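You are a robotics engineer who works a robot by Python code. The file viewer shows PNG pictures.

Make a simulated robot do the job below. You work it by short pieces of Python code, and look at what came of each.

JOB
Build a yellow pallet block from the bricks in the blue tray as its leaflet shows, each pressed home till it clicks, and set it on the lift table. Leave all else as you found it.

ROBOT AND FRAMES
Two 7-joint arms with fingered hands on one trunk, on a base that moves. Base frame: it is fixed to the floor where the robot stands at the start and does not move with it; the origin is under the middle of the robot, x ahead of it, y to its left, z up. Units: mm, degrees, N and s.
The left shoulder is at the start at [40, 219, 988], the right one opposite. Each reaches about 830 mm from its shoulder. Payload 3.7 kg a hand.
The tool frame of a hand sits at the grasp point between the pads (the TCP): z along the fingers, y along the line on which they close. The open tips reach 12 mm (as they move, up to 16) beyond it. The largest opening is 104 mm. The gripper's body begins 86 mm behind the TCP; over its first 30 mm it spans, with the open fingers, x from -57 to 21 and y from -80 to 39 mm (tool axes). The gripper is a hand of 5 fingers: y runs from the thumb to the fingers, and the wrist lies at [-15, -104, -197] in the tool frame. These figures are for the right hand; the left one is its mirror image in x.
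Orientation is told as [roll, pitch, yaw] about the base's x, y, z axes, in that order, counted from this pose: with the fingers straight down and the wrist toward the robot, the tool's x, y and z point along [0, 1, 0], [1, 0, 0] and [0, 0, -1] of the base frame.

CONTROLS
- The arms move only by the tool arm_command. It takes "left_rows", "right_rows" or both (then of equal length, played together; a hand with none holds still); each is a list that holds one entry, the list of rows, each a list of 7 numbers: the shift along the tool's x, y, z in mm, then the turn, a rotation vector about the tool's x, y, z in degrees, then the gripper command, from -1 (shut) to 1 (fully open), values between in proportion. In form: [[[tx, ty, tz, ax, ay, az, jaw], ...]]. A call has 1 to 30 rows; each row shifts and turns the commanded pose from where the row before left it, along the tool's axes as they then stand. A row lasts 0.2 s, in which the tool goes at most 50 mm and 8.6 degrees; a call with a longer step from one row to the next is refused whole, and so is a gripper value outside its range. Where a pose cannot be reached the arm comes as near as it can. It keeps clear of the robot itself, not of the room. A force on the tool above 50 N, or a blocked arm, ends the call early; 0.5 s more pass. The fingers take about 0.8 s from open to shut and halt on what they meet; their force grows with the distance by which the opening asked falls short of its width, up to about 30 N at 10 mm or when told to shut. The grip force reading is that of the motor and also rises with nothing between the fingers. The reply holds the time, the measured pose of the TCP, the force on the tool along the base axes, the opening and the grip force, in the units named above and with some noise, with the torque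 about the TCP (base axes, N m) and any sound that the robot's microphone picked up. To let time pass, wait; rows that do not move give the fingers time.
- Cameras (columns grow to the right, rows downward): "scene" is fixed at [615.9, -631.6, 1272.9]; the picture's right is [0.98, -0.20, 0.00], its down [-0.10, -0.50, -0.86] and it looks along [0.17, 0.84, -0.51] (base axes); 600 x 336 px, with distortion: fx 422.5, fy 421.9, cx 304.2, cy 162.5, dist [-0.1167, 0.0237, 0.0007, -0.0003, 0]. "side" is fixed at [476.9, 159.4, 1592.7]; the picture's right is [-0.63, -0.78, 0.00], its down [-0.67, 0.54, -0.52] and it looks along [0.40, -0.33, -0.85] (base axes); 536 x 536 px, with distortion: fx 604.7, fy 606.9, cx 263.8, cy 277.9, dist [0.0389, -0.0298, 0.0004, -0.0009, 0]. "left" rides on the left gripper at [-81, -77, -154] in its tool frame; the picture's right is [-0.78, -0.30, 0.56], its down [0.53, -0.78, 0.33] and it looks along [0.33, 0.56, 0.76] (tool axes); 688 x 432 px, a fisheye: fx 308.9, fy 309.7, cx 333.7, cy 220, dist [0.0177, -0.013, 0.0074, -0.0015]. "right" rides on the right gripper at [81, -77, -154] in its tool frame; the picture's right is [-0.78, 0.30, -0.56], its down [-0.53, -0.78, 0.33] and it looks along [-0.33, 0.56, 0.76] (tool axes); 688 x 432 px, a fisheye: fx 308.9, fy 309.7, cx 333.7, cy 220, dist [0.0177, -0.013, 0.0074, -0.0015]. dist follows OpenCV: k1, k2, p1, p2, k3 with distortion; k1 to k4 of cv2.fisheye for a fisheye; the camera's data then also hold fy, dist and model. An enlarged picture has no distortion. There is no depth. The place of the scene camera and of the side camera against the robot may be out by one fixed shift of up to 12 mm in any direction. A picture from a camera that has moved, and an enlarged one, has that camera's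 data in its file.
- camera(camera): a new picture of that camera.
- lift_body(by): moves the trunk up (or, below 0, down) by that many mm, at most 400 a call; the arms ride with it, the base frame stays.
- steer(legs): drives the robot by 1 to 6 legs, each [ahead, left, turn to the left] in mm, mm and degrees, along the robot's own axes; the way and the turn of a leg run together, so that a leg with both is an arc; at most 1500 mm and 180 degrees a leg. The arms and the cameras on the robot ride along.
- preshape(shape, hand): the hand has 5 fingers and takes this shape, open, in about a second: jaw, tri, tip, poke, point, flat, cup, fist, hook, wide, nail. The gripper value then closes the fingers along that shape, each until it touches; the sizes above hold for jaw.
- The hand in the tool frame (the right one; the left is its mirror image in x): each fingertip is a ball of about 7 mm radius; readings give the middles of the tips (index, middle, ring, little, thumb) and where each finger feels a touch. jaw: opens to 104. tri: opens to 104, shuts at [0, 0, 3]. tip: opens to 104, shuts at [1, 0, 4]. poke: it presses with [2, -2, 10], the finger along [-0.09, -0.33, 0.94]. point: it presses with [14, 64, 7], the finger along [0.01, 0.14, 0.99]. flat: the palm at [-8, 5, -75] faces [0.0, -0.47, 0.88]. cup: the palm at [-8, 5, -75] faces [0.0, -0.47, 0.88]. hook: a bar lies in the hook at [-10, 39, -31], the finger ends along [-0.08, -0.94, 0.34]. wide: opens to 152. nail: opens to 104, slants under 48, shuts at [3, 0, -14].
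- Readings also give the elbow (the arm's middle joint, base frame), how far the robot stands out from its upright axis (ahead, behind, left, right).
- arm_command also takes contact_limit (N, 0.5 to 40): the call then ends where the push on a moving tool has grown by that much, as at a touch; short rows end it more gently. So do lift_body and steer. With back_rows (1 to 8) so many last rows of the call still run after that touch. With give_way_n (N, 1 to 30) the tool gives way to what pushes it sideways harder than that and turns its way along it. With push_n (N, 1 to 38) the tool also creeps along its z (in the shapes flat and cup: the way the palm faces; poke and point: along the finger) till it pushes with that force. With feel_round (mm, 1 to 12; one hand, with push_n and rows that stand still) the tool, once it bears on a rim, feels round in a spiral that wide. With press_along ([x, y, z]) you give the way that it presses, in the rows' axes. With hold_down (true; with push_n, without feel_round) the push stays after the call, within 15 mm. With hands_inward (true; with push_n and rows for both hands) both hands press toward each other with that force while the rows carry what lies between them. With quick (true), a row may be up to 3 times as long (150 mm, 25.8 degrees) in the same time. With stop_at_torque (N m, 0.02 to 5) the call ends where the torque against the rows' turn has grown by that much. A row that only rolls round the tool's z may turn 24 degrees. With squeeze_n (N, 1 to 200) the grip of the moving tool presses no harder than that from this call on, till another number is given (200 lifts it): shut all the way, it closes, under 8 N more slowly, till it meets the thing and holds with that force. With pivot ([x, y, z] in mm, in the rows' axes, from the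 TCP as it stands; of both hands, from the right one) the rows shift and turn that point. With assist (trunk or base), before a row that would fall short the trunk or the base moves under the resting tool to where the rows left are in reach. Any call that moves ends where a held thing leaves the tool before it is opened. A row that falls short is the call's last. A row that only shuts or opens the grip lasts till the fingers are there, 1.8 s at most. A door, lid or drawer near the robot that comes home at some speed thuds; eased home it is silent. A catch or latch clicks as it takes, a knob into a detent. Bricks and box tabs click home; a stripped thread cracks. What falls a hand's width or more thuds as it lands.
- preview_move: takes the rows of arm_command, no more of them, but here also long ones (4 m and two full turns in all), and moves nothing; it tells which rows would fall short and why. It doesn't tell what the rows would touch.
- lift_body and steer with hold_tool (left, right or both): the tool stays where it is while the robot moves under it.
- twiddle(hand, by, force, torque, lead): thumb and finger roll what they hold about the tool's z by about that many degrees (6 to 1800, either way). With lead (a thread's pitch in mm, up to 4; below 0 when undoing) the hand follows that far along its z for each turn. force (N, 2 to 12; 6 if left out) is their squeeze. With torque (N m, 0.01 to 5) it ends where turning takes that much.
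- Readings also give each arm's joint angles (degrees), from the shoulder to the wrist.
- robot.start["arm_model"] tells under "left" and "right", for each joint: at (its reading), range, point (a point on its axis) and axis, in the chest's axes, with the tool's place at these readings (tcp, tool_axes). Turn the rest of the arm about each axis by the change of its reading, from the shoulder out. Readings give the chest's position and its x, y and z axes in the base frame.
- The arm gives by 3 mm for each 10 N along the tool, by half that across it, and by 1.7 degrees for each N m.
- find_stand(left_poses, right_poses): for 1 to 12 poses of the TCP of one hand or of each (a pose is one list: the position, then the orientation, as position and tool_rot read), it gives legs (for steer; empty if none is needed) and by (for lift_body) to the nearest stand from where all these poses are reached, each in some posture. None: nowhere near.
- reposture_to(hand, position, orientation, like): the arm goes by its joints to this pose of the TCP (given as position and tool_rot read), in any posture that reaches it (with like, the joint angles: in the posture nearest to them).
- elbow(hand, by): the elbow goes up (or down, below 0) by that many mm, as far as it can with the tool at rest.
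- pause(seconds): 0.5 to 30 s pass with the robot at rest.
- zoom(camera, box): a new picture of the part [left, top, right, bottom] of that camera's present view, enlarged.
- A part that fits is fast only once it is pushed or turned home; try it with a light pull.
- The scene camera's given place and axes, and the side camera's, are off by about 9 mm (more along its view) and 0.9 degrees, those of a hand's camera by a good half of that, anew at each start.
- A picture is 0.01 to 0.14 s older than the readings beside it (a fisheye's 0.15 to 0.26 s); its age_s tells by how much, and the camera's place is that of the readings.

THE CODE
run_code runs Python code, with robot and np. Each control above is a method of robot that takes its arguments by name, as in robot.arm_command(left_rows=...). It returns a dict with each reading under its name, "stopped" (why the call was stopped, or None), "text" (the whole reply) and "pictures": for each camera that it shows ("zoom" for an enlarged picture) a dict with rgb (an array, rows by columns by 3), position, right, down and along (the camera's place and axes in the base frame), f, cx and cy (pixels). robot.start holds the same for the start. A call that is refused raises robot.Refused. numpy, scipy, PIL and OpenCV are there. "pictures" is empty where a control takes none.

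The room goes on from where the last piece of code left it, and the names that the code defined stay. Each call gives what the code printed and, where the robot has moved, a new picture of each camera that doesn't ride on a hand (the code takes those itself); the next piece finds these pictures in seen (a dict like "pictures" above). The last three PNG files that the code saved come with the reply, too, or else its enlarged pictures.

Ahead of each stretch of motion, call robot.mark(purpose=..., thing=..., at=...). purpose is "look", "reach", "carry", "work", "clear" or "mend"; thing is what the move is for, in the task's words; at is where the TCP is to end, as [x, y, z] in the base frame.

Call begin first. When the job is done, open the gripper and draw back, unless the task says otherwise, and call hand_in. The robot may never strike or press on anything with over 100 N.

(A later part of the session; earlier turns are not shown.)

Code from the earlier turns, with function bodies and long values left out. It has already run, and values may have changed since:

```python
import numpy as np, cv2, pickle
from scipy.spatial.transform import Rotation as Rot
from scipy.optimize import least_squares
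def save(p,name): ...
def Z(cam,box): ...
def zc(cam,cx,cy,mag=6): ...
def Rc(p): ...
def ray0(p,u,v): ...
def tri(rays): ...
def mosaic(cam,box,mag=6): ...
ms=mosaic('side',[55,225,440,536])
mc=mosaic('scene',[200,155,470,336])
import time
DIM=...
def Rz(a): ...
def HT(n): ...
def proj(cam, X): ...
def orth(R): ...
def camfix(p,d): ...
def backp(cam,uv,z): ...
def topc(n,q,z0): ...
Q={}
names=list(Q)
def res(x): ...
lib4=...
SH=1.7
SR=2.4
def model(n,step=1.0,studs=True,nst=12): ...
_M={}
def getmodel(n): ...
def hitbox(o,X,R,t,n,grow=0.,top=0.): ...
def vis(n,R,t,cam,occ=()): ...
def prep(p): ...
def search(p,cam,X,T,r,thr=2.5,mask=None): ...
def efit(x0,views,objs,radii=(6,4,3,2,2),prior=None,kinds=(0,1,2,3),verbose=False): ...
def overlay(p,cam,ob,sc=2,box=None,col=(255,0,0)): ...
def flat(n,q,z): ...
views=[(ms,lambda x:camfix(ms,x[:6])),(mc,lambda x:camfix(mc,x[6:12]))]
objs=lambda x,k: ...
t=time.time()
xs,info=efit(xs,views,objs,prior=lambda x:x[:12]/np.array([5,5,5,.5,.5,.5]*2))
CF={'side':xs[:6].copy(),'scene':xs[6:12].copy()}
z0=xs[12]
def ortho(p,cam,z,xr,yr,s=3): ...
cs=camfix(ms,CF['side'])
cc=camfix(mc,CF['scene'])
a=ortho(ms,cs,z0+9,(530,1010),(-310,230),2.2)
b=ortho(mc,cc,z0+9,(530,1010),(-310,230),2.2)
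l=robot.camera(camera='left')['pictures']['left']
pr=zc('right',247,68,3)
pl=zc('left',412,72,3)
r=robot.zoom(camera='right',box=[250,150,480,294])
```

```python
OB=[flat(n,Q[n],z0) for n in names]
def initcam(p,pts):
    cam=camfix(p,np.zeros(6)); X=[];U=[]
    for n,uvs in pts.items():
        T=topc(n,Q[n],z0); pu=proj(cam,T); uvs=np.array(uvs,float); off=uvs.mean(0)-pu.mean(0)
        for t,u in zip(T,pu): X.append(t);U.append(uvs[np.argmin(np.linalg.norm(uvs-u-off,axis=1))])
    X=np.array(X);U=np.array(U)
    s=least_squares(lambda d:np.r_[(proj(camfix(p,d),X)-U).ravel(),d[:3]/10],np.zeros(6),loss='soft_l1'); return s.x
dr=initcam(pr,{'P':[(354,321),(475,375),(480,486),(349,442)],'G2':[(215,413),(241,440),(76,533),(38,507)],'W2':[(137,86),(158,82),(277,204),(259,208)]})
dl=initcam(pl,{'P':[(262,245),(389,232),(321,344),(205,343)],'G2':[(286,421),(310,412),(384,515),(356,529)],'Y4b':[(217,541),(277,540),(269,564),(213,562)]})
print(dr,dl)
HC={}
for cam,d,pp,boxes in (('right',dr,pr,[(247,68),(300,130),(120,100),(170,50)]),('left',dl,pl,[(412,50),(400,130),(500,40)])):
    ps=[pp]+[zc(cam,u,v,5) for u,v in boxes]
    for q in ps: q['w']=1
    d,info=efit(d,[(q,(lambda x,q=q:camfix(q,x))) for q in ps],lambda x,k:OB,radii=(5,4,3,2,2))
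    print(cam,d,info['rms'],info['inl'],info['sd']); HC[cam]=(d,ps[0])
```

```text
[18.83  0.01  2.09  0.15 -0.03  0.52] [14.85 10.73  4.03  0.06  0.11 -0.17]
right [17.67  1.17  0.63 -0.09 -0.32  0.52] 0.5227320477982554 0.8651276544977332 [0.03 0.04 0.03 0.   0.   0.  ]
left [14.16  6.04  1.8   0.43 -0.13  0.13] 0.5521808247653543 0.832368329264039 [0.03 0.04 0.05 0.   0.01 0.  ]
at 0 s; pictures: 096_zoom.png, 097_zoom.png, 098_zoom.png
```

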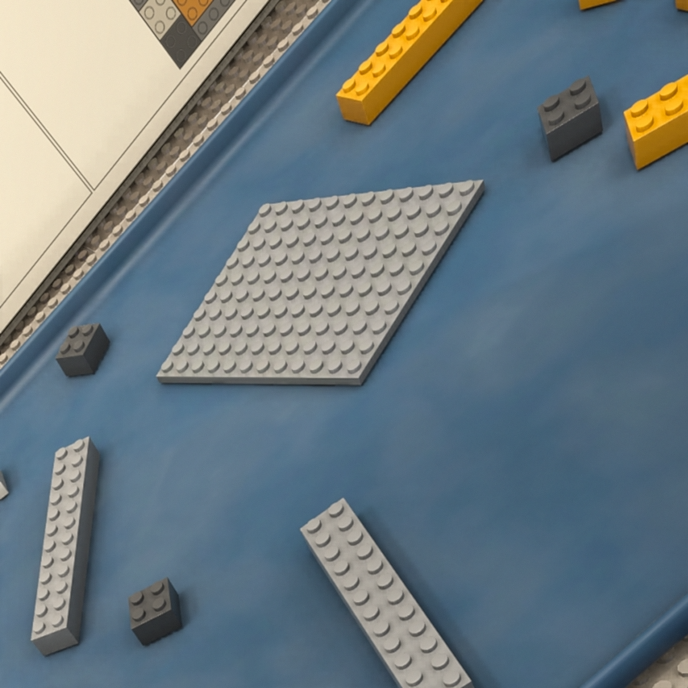

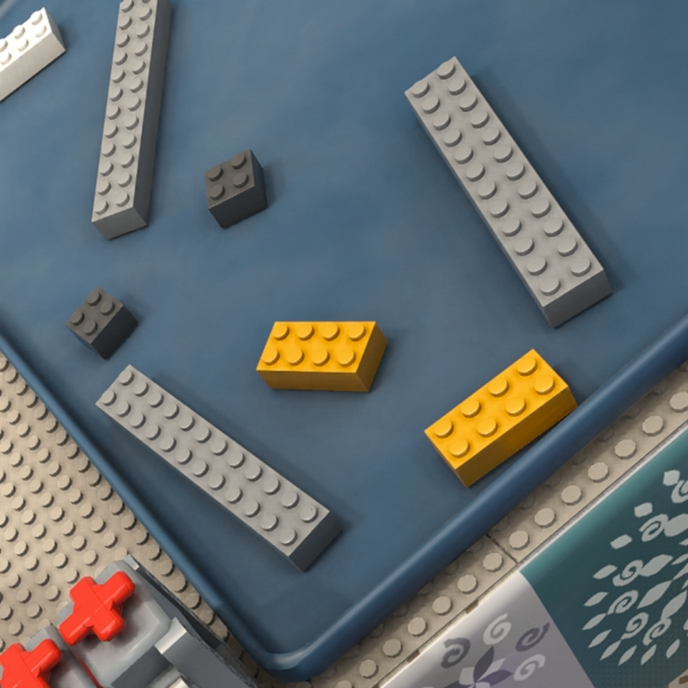

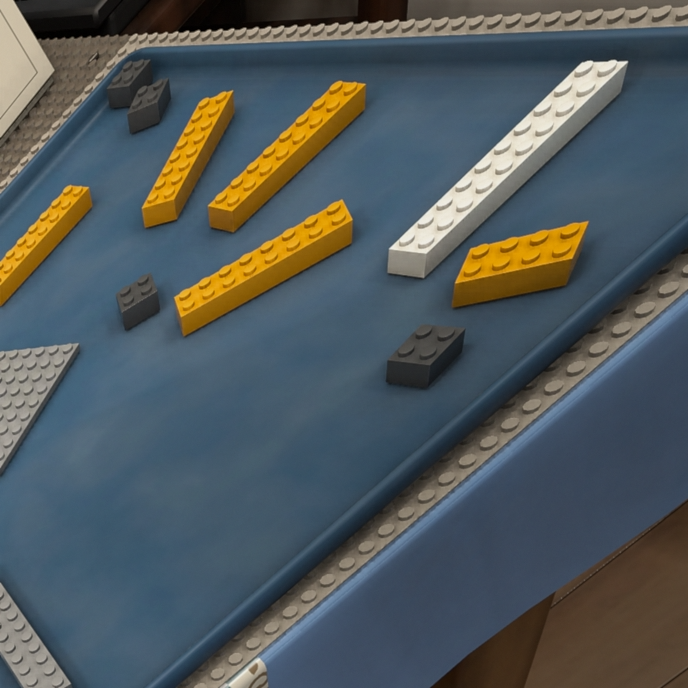

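```python
lib5=r'''
R0=np.array([[0,1,0],[1,0,0],[0,0,-1.]]).T
def Rtool(rpy): return Rot.from_euler('xyz',rpy,degrees=True).as_matrix()@R0
def rpyof(R): return Rot.from_matrix(R@R0.T).as_euler('xyz',degrees=True)
AM=robot.start['arm_model']
def fk(h,q,full=False):
    m=AM[h]; R=np.eye(3); t=np.zeros(3); pts=[];ax=[]
    for i in range(7):
        p=np.array(m['point'][i]); a=np.array(m['axis'][i]); a=a/np.linalg.norm(a)
        pts.append(R@p+t); ax.append(R@a)
        Ri=Rot.from_rotvec(a*np.radians(q[i]-m['at'][i])).as_matrix()
        t=t+R@(p-Ri@p); R=R@Ri
    P=R@np.array(m['tcp'])+t; RR=R@orth(np.array(m['tool_axes']).T)
    return (P,RR,np.array(pts),np.array(ax)) if full else (P,RR)
def ik(h,P,R,q0,it=60):
    lim=np.array(AM[h]['range']); q=np.array(q0,float); mid=lim.mean(1); half=(lim[:,1]-lim[:,0])/2
    for k in range(it):
        p,r,pts,ax=fk(h,q,True); e=np.r_[P-p,Rot.from_matrix(R@r.T).as_rotvec()*200]
        J=np.vstack([np.cross(ax,p-pts).T,ax.T*200])
        Ji=J.T@np.linalg.inv(J@J.T+50*np.eye(6)); s=(q-mid)/half
        g=-(s**5)*.25*(k<it-8)
        dq=Ji@e+(np.eye(7)-Ji@J)@g; dq*=min(1,.3/max(abs(dq).max(),1e-9))
        q=np.clip(q+np.degrees(dq),lim[:,0],lim[:,1])
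    p,r=fk(h,q); e=np.linalg.norm(np.r_[P-p,Rot.from_matrix(R@r.T).as_rotvec()*200])
    return q,e,np.minimum(q-lim[:,0],lim[:,1]-q).min()
'''
exec(lib5)
off=np.array([15,3,1.])
pl_=lambda du,dv: Q['P'][:2]+(Rz(28.9)@[du,dv,0])[:2]
T={'right':[('D1',Q['D1'][:2],15),('D1b',Q['D1'][:2],105),('D2',Q['D2'][:2],38),('D3',Q['D3'][:2],69),('D5',Q['D5'][:2],61),('D5b',Q['D5'][:2],-29),('D6',Q['D6'][:2],15),('W1',Q['W1'][:2],10),('Y8a',Q['Y8a'][:2],100),('Y8b',Q['Y8b'][:2],124),('Y8d',Q['Y8d'][:2],68),('Y4a',Q['Y4a'][:2],37),
 ('u++',pl_(40,32),29),('v++',pl_(40,32),119),('v+-',pl_(40,-32),119),('v--',pl_(-40,-32),119),('v0',pl_(0,0),119)],
 'left':[('D4',Q['D4'][:2],-55),('D7',Q['D7'][:2],-20),('D8',Q['D8'][:2],15),('W2',Q['W2'][:2],-9),('G1',Q['G1'][:2],-119),('G1b',Q['G1'][:2],61),('G2',Q['G2'][:2],-96),('G3',Q['G3'][:2],-74),('Y4b',Q['Y4b'][:2],42),('Y4bb',Q['Y4b'][:2],-138),('Y4c',Q['Y4c'][:2],-88),
 ('u+0',pl_(40,0),29),('u-0',pl_(-40,0),29),('v+-',pl_(40,-32),-61),('v-+',pl_(-40,32),-61),('v0',pl_(0,0),-61)]}
def evalstand(bx,by,hd,lift,pr=True):
    out={}
    for h in T:
        s=''
        for n,xy,yaw in T[h]:
            P=Rz(-hd)@(np.r_[xy,z0+12]-off-[bx,by,987.5+lift]); q,e,m=ik(h,P,Rtool([0,0,yaw-hd]),AM[h]['at'],40)
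            s+=f"{n}:{'X%d'%e if e>2 else '%d'%m} "; out[h,n]=q
        if pr: print('  ',h,s)
    return out
for st in [(260,0,0,60),(300,-20,0,60),(300,-20,0,150),(300,-40,8,100),(340,-40,8,100)]:
    print(st); evalstand(*st)
# base front from both hand cameras
def fish(p,u,v):
    K=np.array([[p['f'],0,p['cx']],[0,p['fy'],p['cy']],[0,0,1]]); n=cv2.fisheye.undistortPoints(np.array([[[u,v]]],float),K,np.array(p['dist'],float))[0,0]
    d=np.r_[n,1]@Rc(p); return np.array(p['position']),d/np.linalg.norm(d)
l=robot.camera(camera='left')['pictures']['left']; r=robot.camera(camera='right')['pictures']['right']
for p,pts in ((l,[(515,430),(530,385),(560,350),(610,328),(660,332),(555,210),(545,200)]),(r,[(0,360),(40,352),(90,372),(130,415),(200,300),(222,290)])):
    for u,v in pts:
        o,d=fish(p,u,v); print((u,v),[ (o+d*(z-o[2])/d[2])[:2].round() for z in (0,100,200,300)])
```

```text
(260, 0, 0, 60)
   right D1:49 D1b:X56 D2:48 D3:44 D5:19 D5b:1 D6:3 W1:12 Y8a:22 Y8b:12 Y8d:39 Y4a:8 u++:38 v++:17 v+-:X11 v--:25 v0:25 
   left D4:42 D7:22 D8:18 W2:44 G1:25 G1b:13 G2:33 G3:18 Y4b:12 Y4bb:28 Y4c:15 u+0:21 u-0:17 v+-:34 v-+:47 v0:41 
(300, -20, 0, 60)
   right D1:46 D1b:X18 D2:47 D3:40 D5:10 D5b:X38 D6:X23 W1:4 Y8a:30 Y8b:18 Y8d:30 Y4a:0 u++:38 v++:26 v+-:24 v--:29 v0:29 
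   left D4:50 D7:13 D8:9 W2:41 G1:28 G1b:13 G2:23 G3:11 Y4b:9 Y4bb:30 Y4c:6 u+0:18 u-0:16 v+-:42 v-+:36 v0:48 
(300, -20, 0, 150)
   right D1:50 D1b:X35 D2:54 D3:47 D5:18 D5b:4 D6:6 W1:13 Y8a:34 Y8b:22 Y8d:37 Y4a:10 u++:35 v++:20 v+-:17 v--:32 v0:32 
   left D4:48 D7:21 D8:18 W2:49 G1:32 G1b:6 G2:31 G3:19 Y4b:X5 Y4bb:33 Y4c:15 u+0:20 u-0:12 v+-:39 v-+:44 v0:46 
(300, -40, 8, 100)
   right D1:48 D1b:18 D2:51 D3:36 D5:7 D5b:X42 D6:X25 W1:2 Y8a:34 Y8b:23 Y8d:26 Y4a:X8 u++:39 v++:33 v+-:28 v--:33 v0:33 
   left D4:40 D7:21 D8:17 W2:48 G1:26 G1b:11 G2:32 G3:20 Y4b:6 Y4bb:29 Y4c:15 u+0:21 u-0:15 v+-:32 v-+:45 v0:40 
(340, -40, 8, 100)
   right D1:46 D1b:26 D2:44 D3:27 D5:0 D5b:X79 D6:X67 W1:X35 Y8a:36 Y8b:26 Y8d:17 Y4a:X64 u++:36 v++:35 v+-:32 v--:35 v0:35 
   left D4:46 D7:13 D8:10 W2:42 G1:29 G1b:10 G2:24 G3:12 Y4b:3 Y4bb:31 Y4c:7 u+0:18 u-0:13 v+-:37 v-+:36 v0:44 
(515, 430) [array([ 64., 234.]), array([ 91., 220.]), array([118., 207.]), array([144., 193.])]
(530, 385) [array([182., 137.]), array([197., 132.]), array([213., 128.]), array([229., 123.])]
(560, 350) [array([234.,   6.]), array([245.,  14.]), array([255.,  22.]), array([266.,  30.])]
(610, 328) [array([ 203., -169.]), array([ 216., -145.]), array([ 230., -120.]), array([244., -96.])]
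(660, 332) [array([  86., -317.]), array([ 111., -278.]), array([ 136., -240.]), array([ 160., -201.])]
(555, 210) [array([ 631., -217.]), array([ 604., -188.]), array([ 577., -159.]), array([ 550., -130.])]
(545, 200) [array([ 681., -209.]), array([ 650., -181.]), array([ 618., -152.]), array([ 586., -124.])]
(0, 360) [array([ 72., 285.]), array([106., 248.]), array([139., 211.]), array([173., 174.])]
(40, 352) [array([183., 171.]), array([206., 144.]), array([229., 118.]), array([252.,  92.])]
(90, 372) [array([222.,  -2.]), array([241., -12.]), array([261., -22.]), array([280., -32.])]
(130, 415) [array([ 159., -170.]), array([ 184., -164.]), array([ 210., -158.]), array([ 235., -152.])]
(200, 300) [array([ 616., -221.]), array([ 598., -210.]), array([ 581., -200.]), array([ 563., -189.])]
(222, 290) [array([ 685., -274.]), array([ 661., -258.]), array([ 637., -242.]), array([ 613., -227.])]
at 0 s; pictures: none, as the robot has not moved
```

```python
l=robot.camera(camera='left')['pictures']['left']
save(cv2.resize(l['rgb'],None,fx=2,fy=2,interpolation=cv2.INTER_CUBIC),'a.png')
m2=mosaic('scene',[130,0,350,200],5)
save(m2,'b.png'); print(m2['rgb'].shape)
p=zc('left',270,230,3.5); save(p,'c.png'); plft=p
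```

```text
(1001, 1120, 3)
at 0 s; pictures: a.png, b.png, c.png
```

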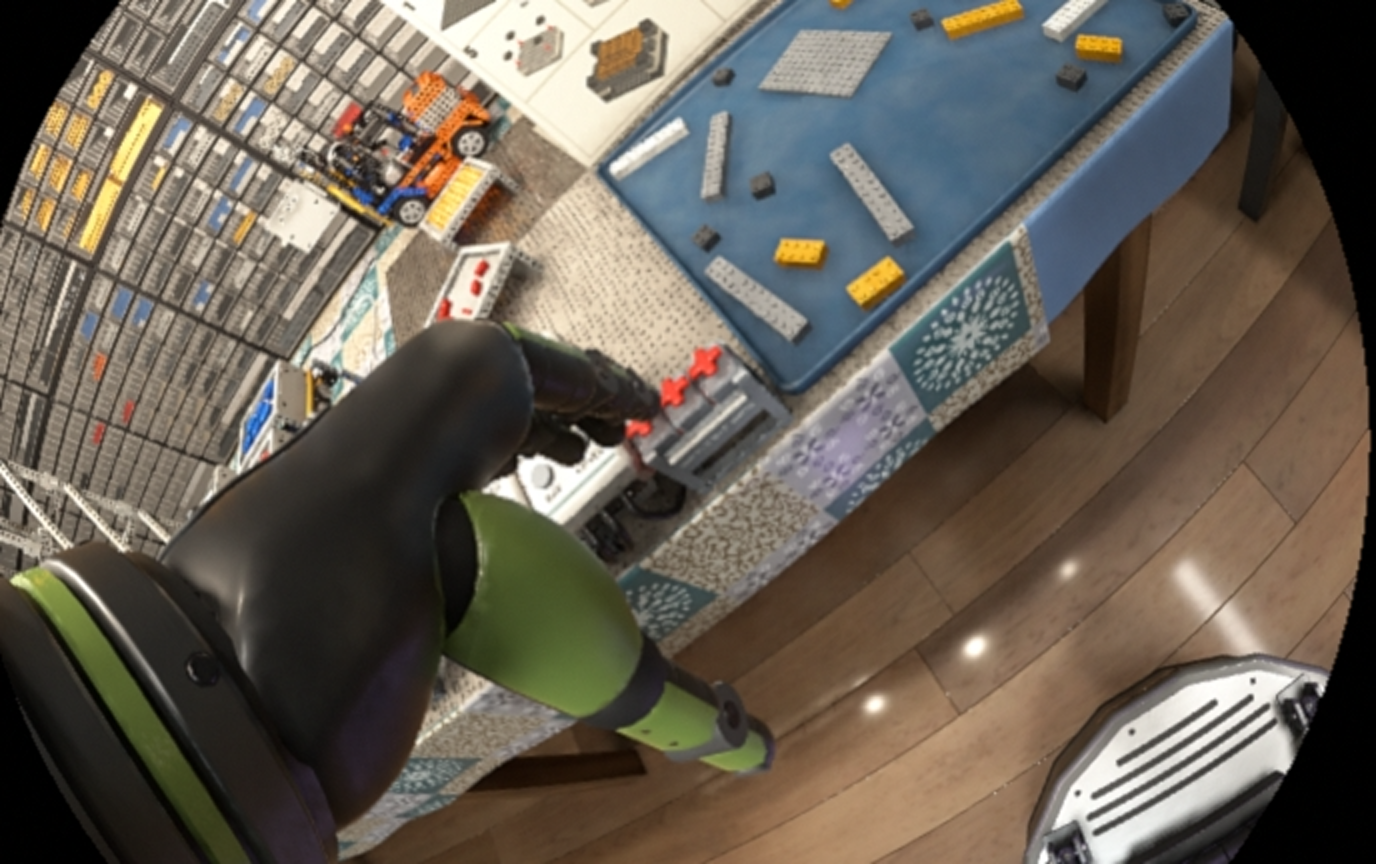

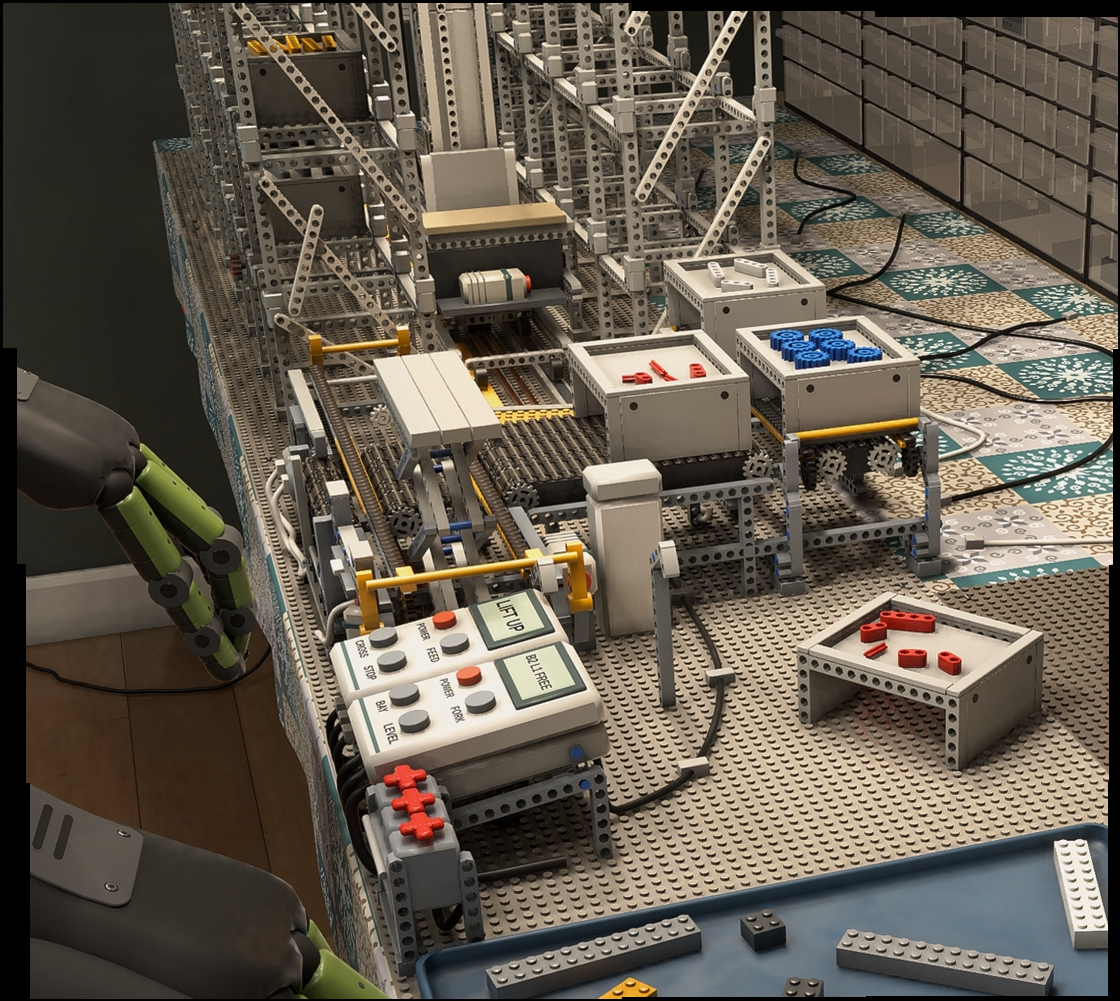

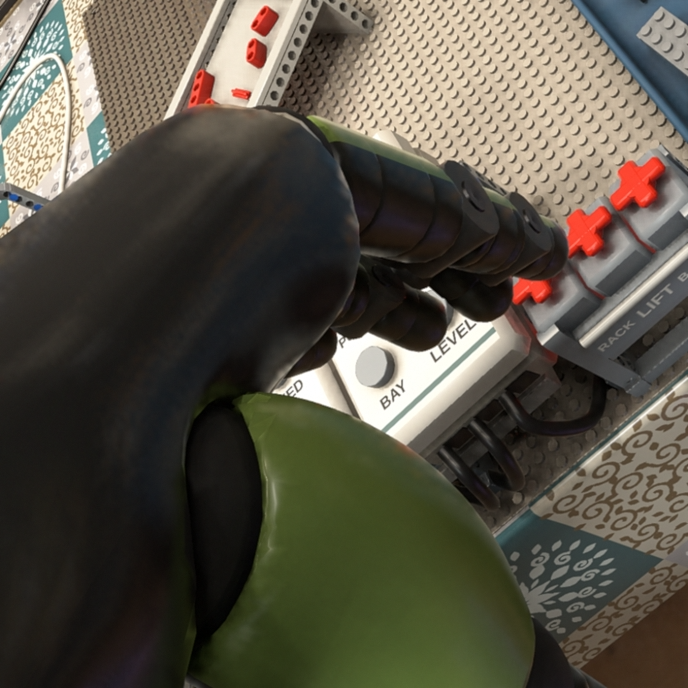

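```python
c2=camfix(m2,CF['scene'])
def rayc(cam,u,v):
    d=np.array([(u-cam[3])/cam[2],(v-cam[4])/cam[2],1])@cam[1]; return cam[0],d/np.linalg.norm(d)
cl=camfix(plft,HC['left'][0])
for nm,a,b in (('red1',(421,824),(638,182)),('red2',(412,800),(588,231)),('bay',(404,692),(373,367))):
    print(nm,tri([rayc(c2,*a),rayc(cl,*b)]))
for z in (860,880,900,920,940):
    X=backp(c2,[(410,435),(500,424),(452,351),(373,359)],z); print(z,X.mean(0),[np.linalg.norm(X[i]-X[(i+1)%4]).round(1) for i in range(4)],X[:,:2].ravel())
for nm,uv in (('post foot',(625,632)),('conv leg',(790,592)),('leg',(928,575)),('table corner',(155,141)),('rack',(305,470)),('rack2',(232,280))):
    print(nm,backp(c2,[uv],z0-3))
p=zc('scene',185,60,6); save(cv2.resize(p['rgb'],None,fx=2,fy=2,interpolation=cv2.INTER_CUBIC),'a.png'); print(p['f'],p['cx'],p['cy'])
```

```text
red1 (array([563.98, 167.74, 820.7 ]), [0.2686827092083369, 0.26868270920811305])
red2 (array([559.98, 190.44, 820.54]), [0.4636724965191772, 0.46367249651931514])
bay (array([557.68, 280.1 , 831.51]), [0.10830560730038909, 0.10830560730049124])
860 [577.88 657.01 860.  ] [np.float64(54.3), np.float64(158.9), np.float64(52.1), np.float64(160.5)] [563.67 573.7  617.21 582.61 591.13 739.36 539.49 732.38]
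880 [579.59 593.87 880.  ] [np.float64(51.6), np.float64(151.1), np.float64(49.6), np.float64(152.6)] [566.08 514.64 617.   523.12 592.19 672.19 543.08 665.55]
900 [581.3  530.74 900.  ] [np.float64(49.0), np.float64(143.3), np.float64(47.0), np.float64(144.8)] [568.49 455.58 616.78 463.62 593.25 605.02 546.67 598.72]
920 [583.01 467.6  920.  ] [np.float64(46.3), np.float64(135.6), np.float64(44.4), np.float64(136.9)] [570.89 396.53 616.56 404.13 594.31 537.84 550.26 531.89]
940 [584.72 404.46 940.  ] [np.float64(43.6), np.float64(127.8), np.float64(41.9), np.float64(129.1)] [573.3  337.47 616.34 344.64 595.37 470.67 553.85 465.05]
post foot [[678.33 499.34 753.33]]
conv leg [[785.21 538.08 753.33]]
leg [[875.84 546.56 753.33]]
table corner [[ 247.63 2036.45  753.33]]
rack [[476.43 827.41 753.33]]
rack2 [[ 386.09 1368.64  753.33]]
2347.2 977.9 749.1
at 0 s; pictures: a.png
```

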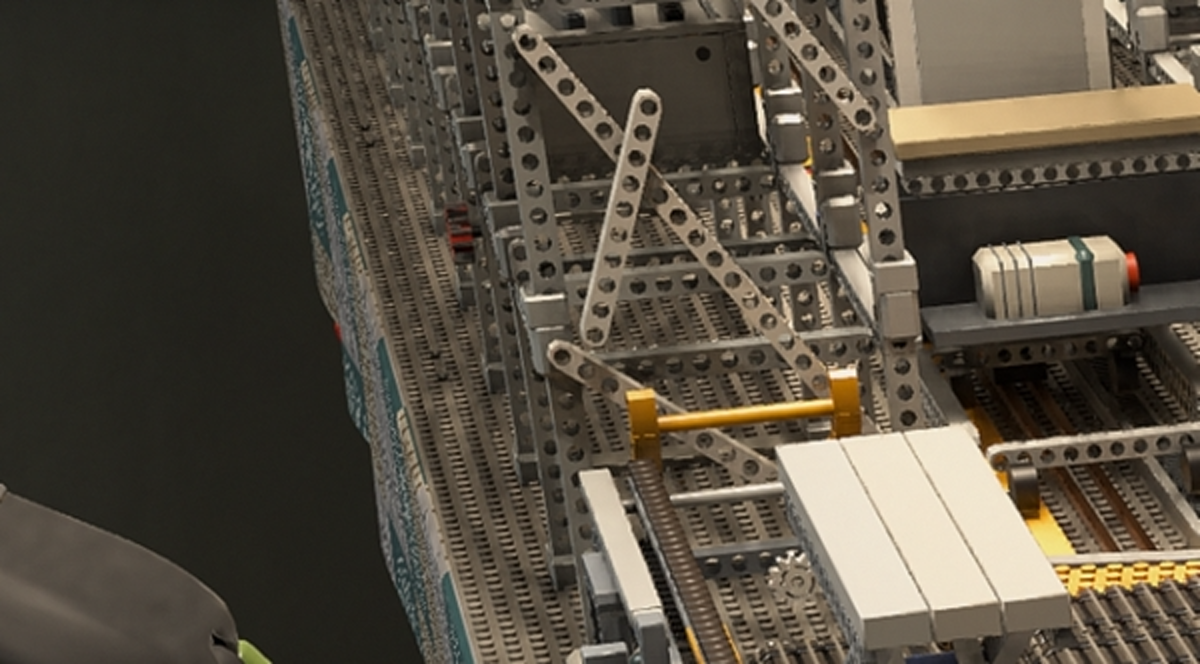

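```python
T['left']+= [('G3e',Q['G3'][:2],16),('u00',pl_(0,0),29)]
for st in [(265,-20,0,110),(270,-30,4,120),(255,-30,5,120)]:
    print(st); o=evalstand(*st)
    print('   left elbows',[ (n,(Rz(st[2])@fk('left',o['left',n],True)[2][3]+[st[0],st[1],987.5+st[3]]).round().astype(int).tolist()) for n in ('D7','G3','Y4c','v0','u-0','G1')])
ps=lambda h,ns:[list(map(float,np.r_[xy,z0+12]-off))+[0.,0.,float(yaw)] for n,xy,yaw in T[h] if n in ns]
r=robot.find_stand(left_poses=ps('left',['D4','D7','D8','W2','G1','G2','G3','Y4b','Y4c','u+0','v+-'])+[[566.,527.,925.,0.,0.,8.]],right_poses=ps('right',['D1','D2','D3','D5','D6','W1','Y8a','Y8b','Y4a','u++','v++','v+-']))
print(r['text'])
```

```text
(265, -20, 0, 110)
   right D1:47 D1b:X56 D2:50 D3:48 D5:20 D5b:5 D6:7 W1:15 Y8a:14 Y8b:15 Y8d:41 Y4a:11 u++:34 v++:X4 v+-:X18 v--:28 v0:27 
   left D4:44 D7:24 D8:20 W2:49 G1:27 G1b:10 G2:35 G3:21 Y4b:5 Y4bb:30 Y4c:17 u+0:22 u-0:15 v+-:36 v-+:48 v0:44 G3e:6 u00:18 
   left elbows [('D7', [490, 401, 939]), ('G3', [417, 464, 964]), ('Y4c', [451, 433, 941]), ('v0', [566, 296, 948]), ('u-0', [603, 204, 992]), ('G1', [574, 317, 981])]
(270, -30, 4, 120)
   right D1:52 D1b:X40 D2:54 D3:48 D5:17 D5b:3 D6:5 W1:12 Y8a:32 Y8b:19 Y8d:37 Y4a:8 u++:37 v++:20 v+-:X4 v--:30 v0:30 
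   left D4:39 D7:26 D8:22 W2:51 G1:26 G1b:9 G2:38 G3:25 Y4b:4 Y4bb:29 Y4c:20 u+0:24 u-0:16 v+-:32 v-+:46 v0:40 G3e:9 u00:20 
   left elbows [('D7', [473, 393, 940]), ('G3', [403, 452, 963]), ('Y4c', [434, 424, 944]), ('v0', [555, 286, 955]), ('u-0', [587, 201, 986]), ('G1', [567, 301, 989])]
(255, -30, 5, 120)
   right D1:51 D1b:X46 D2:54 D3:49 D5:19 D5b:5 D6:7 W1:14 Y8a:24 Y8b:17 Y8d:40 Y4a:10 u++:38 v++:7 v+-:X14 v--:29 v0:29 
   left D4:35 D7:30 D8:26 W2:51 G1:24 G1b:10 G2:42 G3:29 Y4b:5 Y4bb:28 Y4c:24 u+0:23 u-0:18 v+-:27 v-+:43 v0:37 G3e:12 u00:22 
   left elbows [('D7', [461, 386, 941]), ('G3', [396, 445, 959]), ('Y4c', [425, 418, 943]), ('v0', [543, 274, 960]), ('u-0', [567, 195, 984]), ('G1', [558, 279, 996])]
legs: [[375.0, -75.0, 0.0], [0.0, 0.0, 15.0]]
by: 200.0
at 0 s; pictures: scene, side
```

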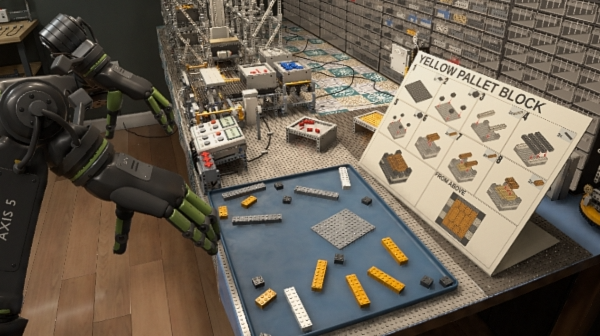

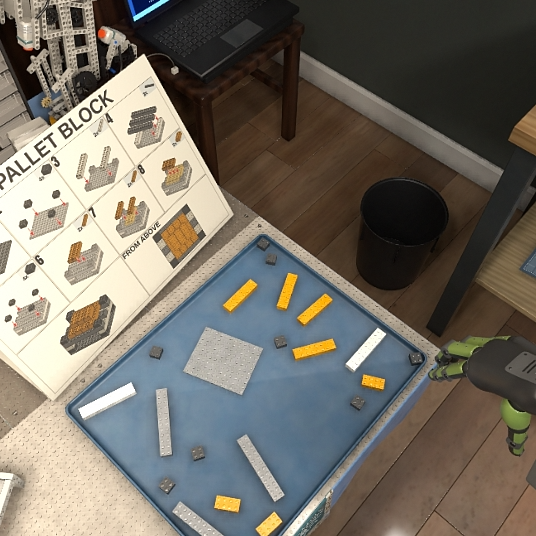

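```python
T['right']+=[('vy+',pl_(24,0),119),('vy-',pl_(-24,0),119)]
def fs(L,Rr):
    kw={}
    if L: kw['left_poses']=ps('left',L)
    if Rr: kw['right_poses']=ps('right',Rr)
    print(L,Rr,robot.find_stand(**kw)['text'].replace('\n',' '))
fs([],['D1','D2','D3','D5','D6','W1','Y8a','Y8b','Y4a','u++','vy+','v--'])
fs([],['vy+']);fs([],['Y8b']);fs([],['Y8a']);fs([],['D1']);fs([],['D1','D6','D5'])
fs(['D4','D7','D8','W2','G1','G2','G3','Y4b','Y4c','u+0','v+-'],[])
fs(['D4','D7','D8','W2','G1','G2','G3','Y4bb','Y4c','u-0','v+-'],[])
fs(['D4','D7','D8','W2','G1','G2','G3','Y4bb','Y4c','u-0','v+-'],['D1','D2','D3','D5','D6','W1','Y8a','Y8b','Y4a','u++','vy+','v--'])
```

```text
[] ['D1', 'D2', 'D3', 'D5', 'D6', 'W1', 'Y8a', 'Y8b', 'Y4a', 'u++', 'vy+', 'v--'] legs: [[450.0, 75.0, 0.0]] by: 200.0
[] ['vy+'] legs: [[375.0, 0.0, 0.0]] by: 0.0
[] ['Y8b'] legs: [[375.0, 0.0, 0.0]] by: 0.0
[] ['Y8a'] legs: [[375.0, 0.0, 0.0]] by: 0.0
[] ['D1'] legs: [[300.0, 0.0, 0.0]] by: 0.0
[] ['D1', 'D6', 'D5'] legs: [[300.0, -75.0, 0.0]] by: -100.0
['D4', 'D7', 'D8', 'W2', 'G1', 'G2', 'G3', 'Y4b', 'Y4c', 'u+0', 'v+-'] [] legs: [[300.0, -75.0, 0.0]] by: 0.0
['D4', 'D7', 'D8', 'W2', 'G1', 'G2', 'G3', 'Y4bb', 'Y4c', 'u-0', 'v+-'] [] legs: [[300.0, -75.0, 0.0]] by: 0.0
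['D4', 'D7', 'D8', 'W2', 'G1', 'G2', 'G3', 'Y4bb', 'Y4c', 'u-0', 'v+-'] ['D1', 'D2', 'D3', 'D5', 'D6', 'W1', 'Y8a', 'Y8b', 'Y4a', 'u++', 'vy+', 'v--'] legs: [[450.0, 75.0, 0.0]] by: 200.0
at 0 s; pictures: scene, side
```

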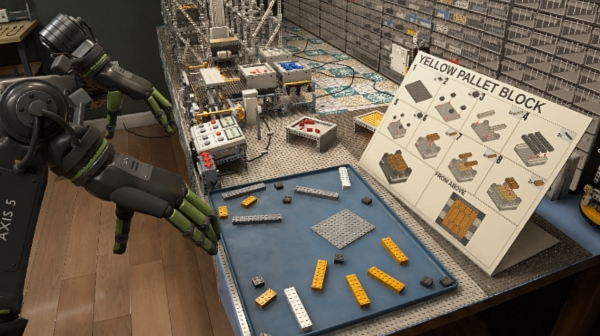

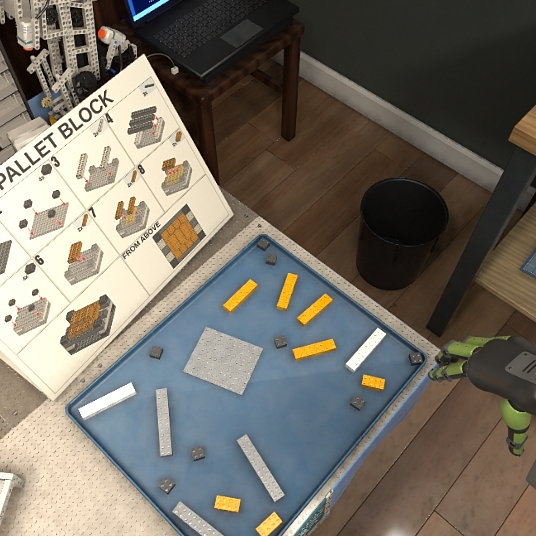

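```python
robot.mark(purpose='reach',thing='bricks in the blue tray',at=[793,-183,1016])
r=robot.lift_body(by=110); print(r['stopped'])
r=robot.steer(legs=[[275,-30,4]]); print(r['text'])
r=robot.preshape(shape='tip',hand='right'); print(r['text']); ST=r
```

```text
None
time_s: 4.5
left_position: [688.3, 182.6, 1013.9]
left_tool_rot: [0.0, 0.1, 4.1]
left_contact_force: [-0.1, 0.3, 0.3]
left_ft_torque: [-0.01, 0.01, 0.0]
left_gripper_width: 103.9
left_gripper_force: 0.0
left_shape: jaw
left_fingertips: [[-5.5, 58.1, 3.6], [11.2, 58.8, 4.8], [28.3, 59.9, 0.3], [42.9, 57.4, -19.1], [0.6, -58.9, 2.0]]
left_joint angles: [72.8, 41.4, -42.3, 127.9, 61.2, -115.5, 63.1]
left_elbow: [528.4, 418.2, 1039.2]
right_position: [795.3, -172.1, 1015.7]
right_tool_rot: [0.0, 0.3, 4.1]
right_contact_force: [0.8, -0.7, -0.1]
right_ft_torque: [0.01, 0.01, -0.04]
right_gripper_width: 103.4
right_gripper_force: 0.1
right_shape: jaw
right_fingertips: [[5.9, 57.9, 2.7], [-10.4, 59.1, 3.7], [-28.0, 59.2, 0.5], [-43.2, 57.2, -18.9], [0.4, -58.9, 2.1]]
right_joint angles: [65.8, 31.0, -31.6, 110.9, 44.9, -115.6, 41.9]
right_elbow: [602.4, -370.8, 996.8]
trunk travel left (down, up): [-333.0, 139.0]
robot x, y, heading: [276.5, -20.1, 4.2]
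stands out: [583.0, 382.0, 495.0, 449.0]
chest position: [278.5, -18.4, 1095.4]
chest axes: [[0.9974, 0.0714, -0.0026], [-0.0714, 0.9975, -0.0001], [0.0026, 0.0003, 1.0]]
time_s: 5.4
left_position: [688.6, 183.2, 1014.6]
left_tool_rot: [0.0, 0.0, 4.1]
left_contact_force: [0.0, -0.7, 0.5]
left_ft_torque: [-0.02, 0.03, 0.02]
left_gripper_width: 103.9
left_gripper_force: 0.2
left_shape: jaw
left_fingertips: [[-5.5, 58.1, 3.6], [11.2, 58.8, 4.8], [28.3, 59.9, 0.3], [42.9, 57.4, -19.1], [0.6, -58.9, 2.0]]
left_joint angles: [72.8, 41.4, -42.3, 128.0, 61.2, -115.5, 63.1]
left_elbow: [528.4, 418.2, 1039.2]
right_position: [794.3, -172.2, 1015.4]
right_tool_rot: [0.0, 0.2, 4.1]
right_contact_force: [-0.5, 0.1, 0.3]
right_ft_torque: [-0.03, -0.03, -0.01]
right_gripper_width: 97.7
right_gripper_force: 0.1
right_shape: tip
right_fingertips: [[-0.2, 58.5, 2.2], [-9.3, -3.3, -42.4], [-25.2, -6.4, -52.1], [-36.5, -9.4, -56.2], [0.4, -58.9, 2.1]]
right_joint angles: [65.8, 31.0, -31.5, 111.0, 44.9, -115.6, 42.0]
right_elbow: [602.4, -370.8, 996.8]
trunk travel left (down, up): [-333.0, 139.0]
robot x, y, heading: [276.5, -20.2, 4.2]
stands out: [573.0, 382.0, 495.0, 449.0]
chest position: [278.3, -18.6, 1094.5]
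chest axes: [[0.9975, 0.0713, -0.0019], [-0.0713, 0.9975, -0.0001], [0.0019, 0.0003, 1.0]]
at 6 s; pictures: scene, side
```

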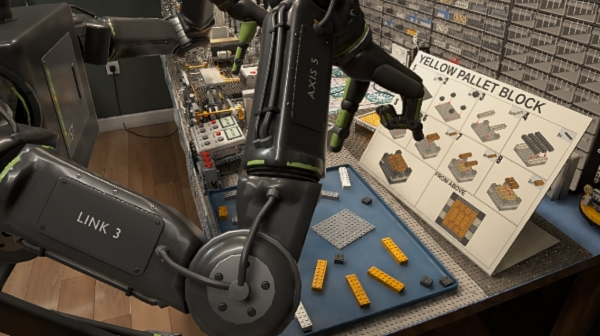

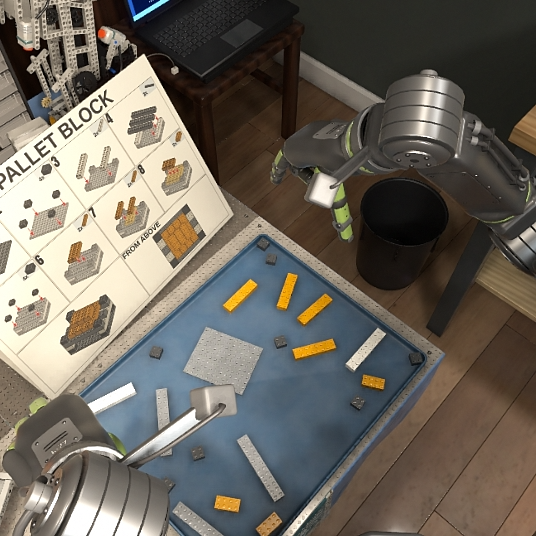

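```python
lib6=r'''
def hcam(p,d): return camfix(p,d)
def toolpose(r,h): return np.array(r[h+'_position'],float),Rtool(r[h+'_tool_rot'])
'''
exec(lib6)
f1=zc('scene',410,125,6); f2=zc('scene',340,130,6); g1=zc('side',282,170,6); g2=zc('side',345,222,6)
h1=zc('right',345,207,6); h2=zc('right',300,375,6)
save(np.vstack([f1['rgb'],f2['rgb']]),'a.png'); save(np.hstack([g1['rgb'],g2['rgb']]),'b.png'); save(np.hstack([h1['rgb'],h2['rgb']]),'c.png')
P,R=toolpose(ST,'right')
print((np.array(h1['position'])-P)@R, Rc(h1)@R)
for tip in (0,4):
    X=P+R@np.array(ST['right_fingertips'][tip])
    print(X,proj(camfix(h1 if tip==0 else h2,np.zeros(6)),X), proj(camfix(f1 if tip==0 else f2,CF['scene']),X+off),proj(camfix(g1 if tip==0 else g2,CF['side']),X+off))
```

```text
[  83.21  -77.39 -156.33] [[-0.78  0.29 -0.56]
 [-0.53 -0.78  0.33]
 [-0.34  0.56  0.76]]
[ 852.66 -168.22 1013.  ] [407.46 355.54] [363.3  245.76] [227.18 312.28]
[ 735.52 -176.01 1013.51] [364.8  272.18] [296.65 278.27] [254.25 337.09]
at 9 s; pictures: a.png, b.png, c.png
```

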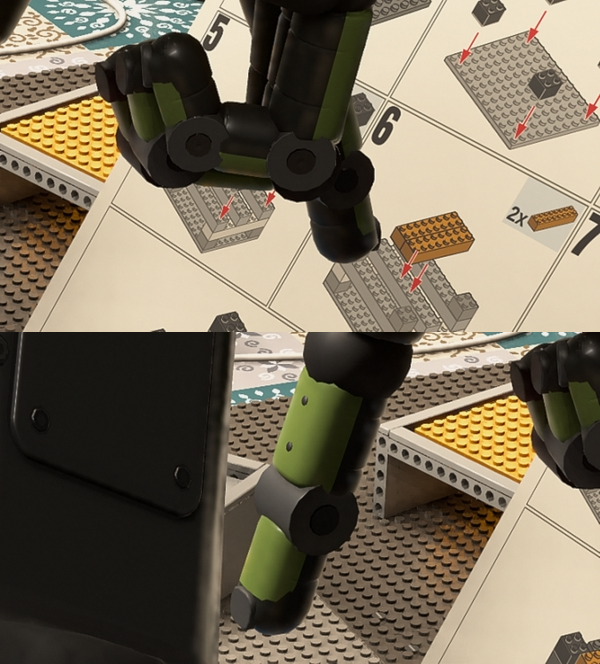

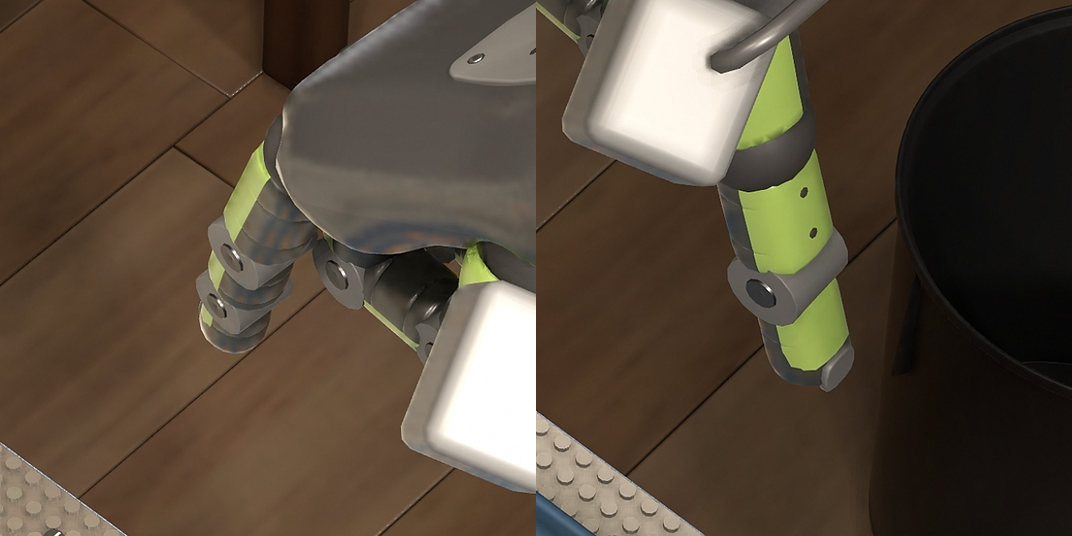

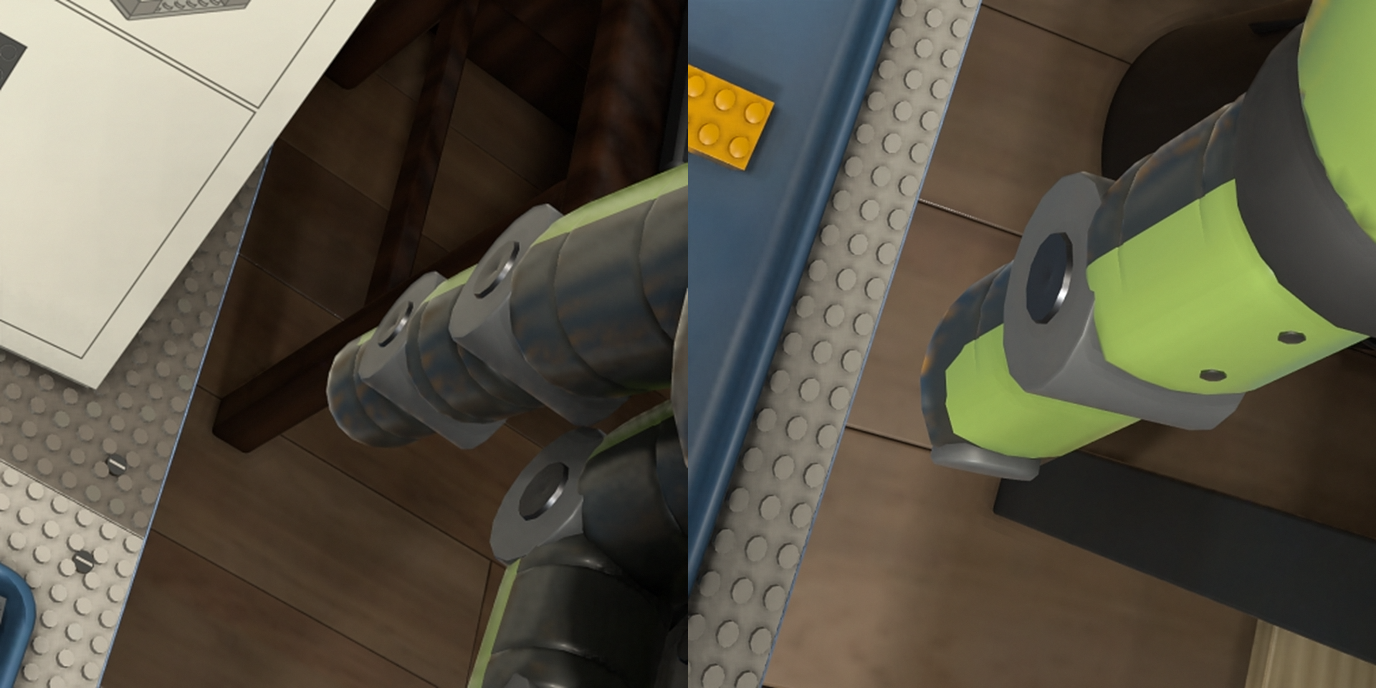

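```python
lib7=r'''
def fishproj(cam,X,h):
    Y=(X-cam[0])@cam[1].T; r=np.hypot(Y[...,0],Y[...,1]); th=np.arctan2(r,Y[...,2]); k=[0.0177,-0.013,0.0074,-0.0015]
    td=th*(1+k[0]*th**2+k[1]*th**4+k[2]*th**6+k[3]*th**8)
    return np.stack([308.9*td*Y[...,0]/r+333.7,309.7*td*Y[...,1]/r+220],-1)
def mkcam(C,p): return (C[0],C[1],p['f'],p['cx'],p['cy'])
def pert(C,d): return (C[0]+d[:3],C[1]@Rot.from_rotvec(np.radians(d[3:6])).as_matrix().T)
def coarse(p,cam,ob,rng=40):
    """image shift that lays the model's edges best on the picture's"""
    F=prep(p); gx=cv2.Sobel(F,cv2.CV_32F,1,0)/8; gy=cv2.Sobel(F,cv2.CV_32F,0,1)/8
    H,W=F.shape[:2]; U=[];N=[]
    for j,(n,R,t,use) in enumerate(ob):
        if not use: continue
        P,T,_,_,K=getmodel(n); ok=vis(n,R,t,cam,[(m,Ro,to) for i,(m,Ro,to,_) in enumerate(ob) if i!=j and np.linalg.norm(to-t)<130])
        ok&=(K!=3)|(np.arange(len(K))%2==0)
        X=P[ok]@R.T+t; uv=proj(cam,X); tt=proj(cam,X+.1*T[ok]@R.T)-uv; U.append(uv); N.append(np.arctan2(tt[:,0],-tt[:,1]))
    U=np.vstack(U);N=np.concatenate(N); k=(U[:,0]>0)&(U[:,0]<W-1)&(U[:,1]>0)&(U[:,1]<H-1); U=U[k].round().astype(int);N=N[k]
    b=np.round(N/(np.pi/8)).astype(int)%8; sc=np.zeros((2*rng+1,2*rng+1),np.float32)
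    for i in range(8):
        a=i*np.pi/8; G=np.minimum(np.linalg.norm(gx*np.cos(a)+gy*np.sin(a),axis=2),12); G=cv2.GaussianBlur(G,(0,0),1.)-cv2.GaussianBlur(G,(0,0),4.)
        G=np.pad(G,rng)
        for u,v in U[b==i]: sc+=G[v:v+2*rng+1,u:u+2*rng+1]
    v,u=np.unravel_index(sc.argmax(),sc.shape); return np.array([u-rng,v-rng]),sc.max()/max(len(U),1)
def shiftcam(C,p,s):
    # turn the camera so that the picture's middle shifts by s
    H,W=p['rgb'].shape[:2]; a=np.array([(W/2-p['cx'])/p['f'],(H/2-p['cy'])/p['f'],1]); b=a+[s[0]/p['f'],s[1]/p['f'],0]
    a/=np.linalg.norm(a);b/=np.linalg.norm(b); return (C[0],Rot.from_rotvec(np.cross(a,b)).as_matrix()@C[1])
def look(h,C,X,mag=6):
    u,v=fishproj(C,np.array(X,float),h); return zc(h,u,v,mag)
def locate(C,ps,ob,radii=(6,4,3,2,2),rng=40):
    s,sc=coarse(ps[0],mkcam(C,ps[0]),ob,rng); C=shiftcam(C,ps[0],s)
    d,info=efit(np.zeros(6),[(q,(lambda x,q=q:mkcam(pert(C,x),q))) for q in ps],lambda x,k:ob,radii=radii,prior=lambda x:x/np.array([10,10,10,3,3,3.]))
    info['shift']=s; return pert(C,d),info
'''
exec(lib7)
Cg=camfix(h1,HC['right'][0])[:2]
ps_=[look('right',Cg,np.r_[Q[n][:2],z0],5) for n in ('Y8b','P','W1','G2')]
Cr,info=locate(Cg,ps_,OB,radii=(10,8,6,4,3,2,2)); print(info['shift'],info['rms'],info['inl'],Cr[0]-ps_[0]['position'],Rot.from_matrix(Cr[1].T@orth(Rc(h1))).as_rotvec(degrees=True))
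Xi=tri([rayc(camfix(f1,CF['scene']),345,228),rayc(camfix(g1,CF['side']),234,320),rayc(mkcam(Cr,h1),385,390)])
Xt=tri([rayc(camfix(f2,CF['scene']),278,268),rayc(camfix(g2,CF['side']),269,348),rayc(mkcam(Cr,h2),312,385)])
print(Xi,Xt,np.linalg.norm(Xi[0]-Xt[0]))
print(h1['position'],ps_[0]['position'],ps_[-1]['position'])
save(np.hstack([overlay(q,mkcam(Cr,q),OB,1) for q in ps_[:2]]),'a.png')
```

```text
[0 1] 0.5892007028913824 0.7980759065440322 [17.08  1.38 -0.12] [-0.13 -0.45  0.59]
(array([ 862.89, -163.27, 1017.6 ]), [0.7164450573816762, 0.24866770626770784, 0.5971377180909686]) (array([ 745.17, -172.34, 1017.14]), [1.2006393885565954, 0.49040410025584014, 1.5354432099438735]) 118.06950665064792
[ 711.7  -94.7 1172. ] [ 711.7  -94.7 1172. ] [ 711.7  -94.7 1172. ]
at 12 s; pictures: a.png
```

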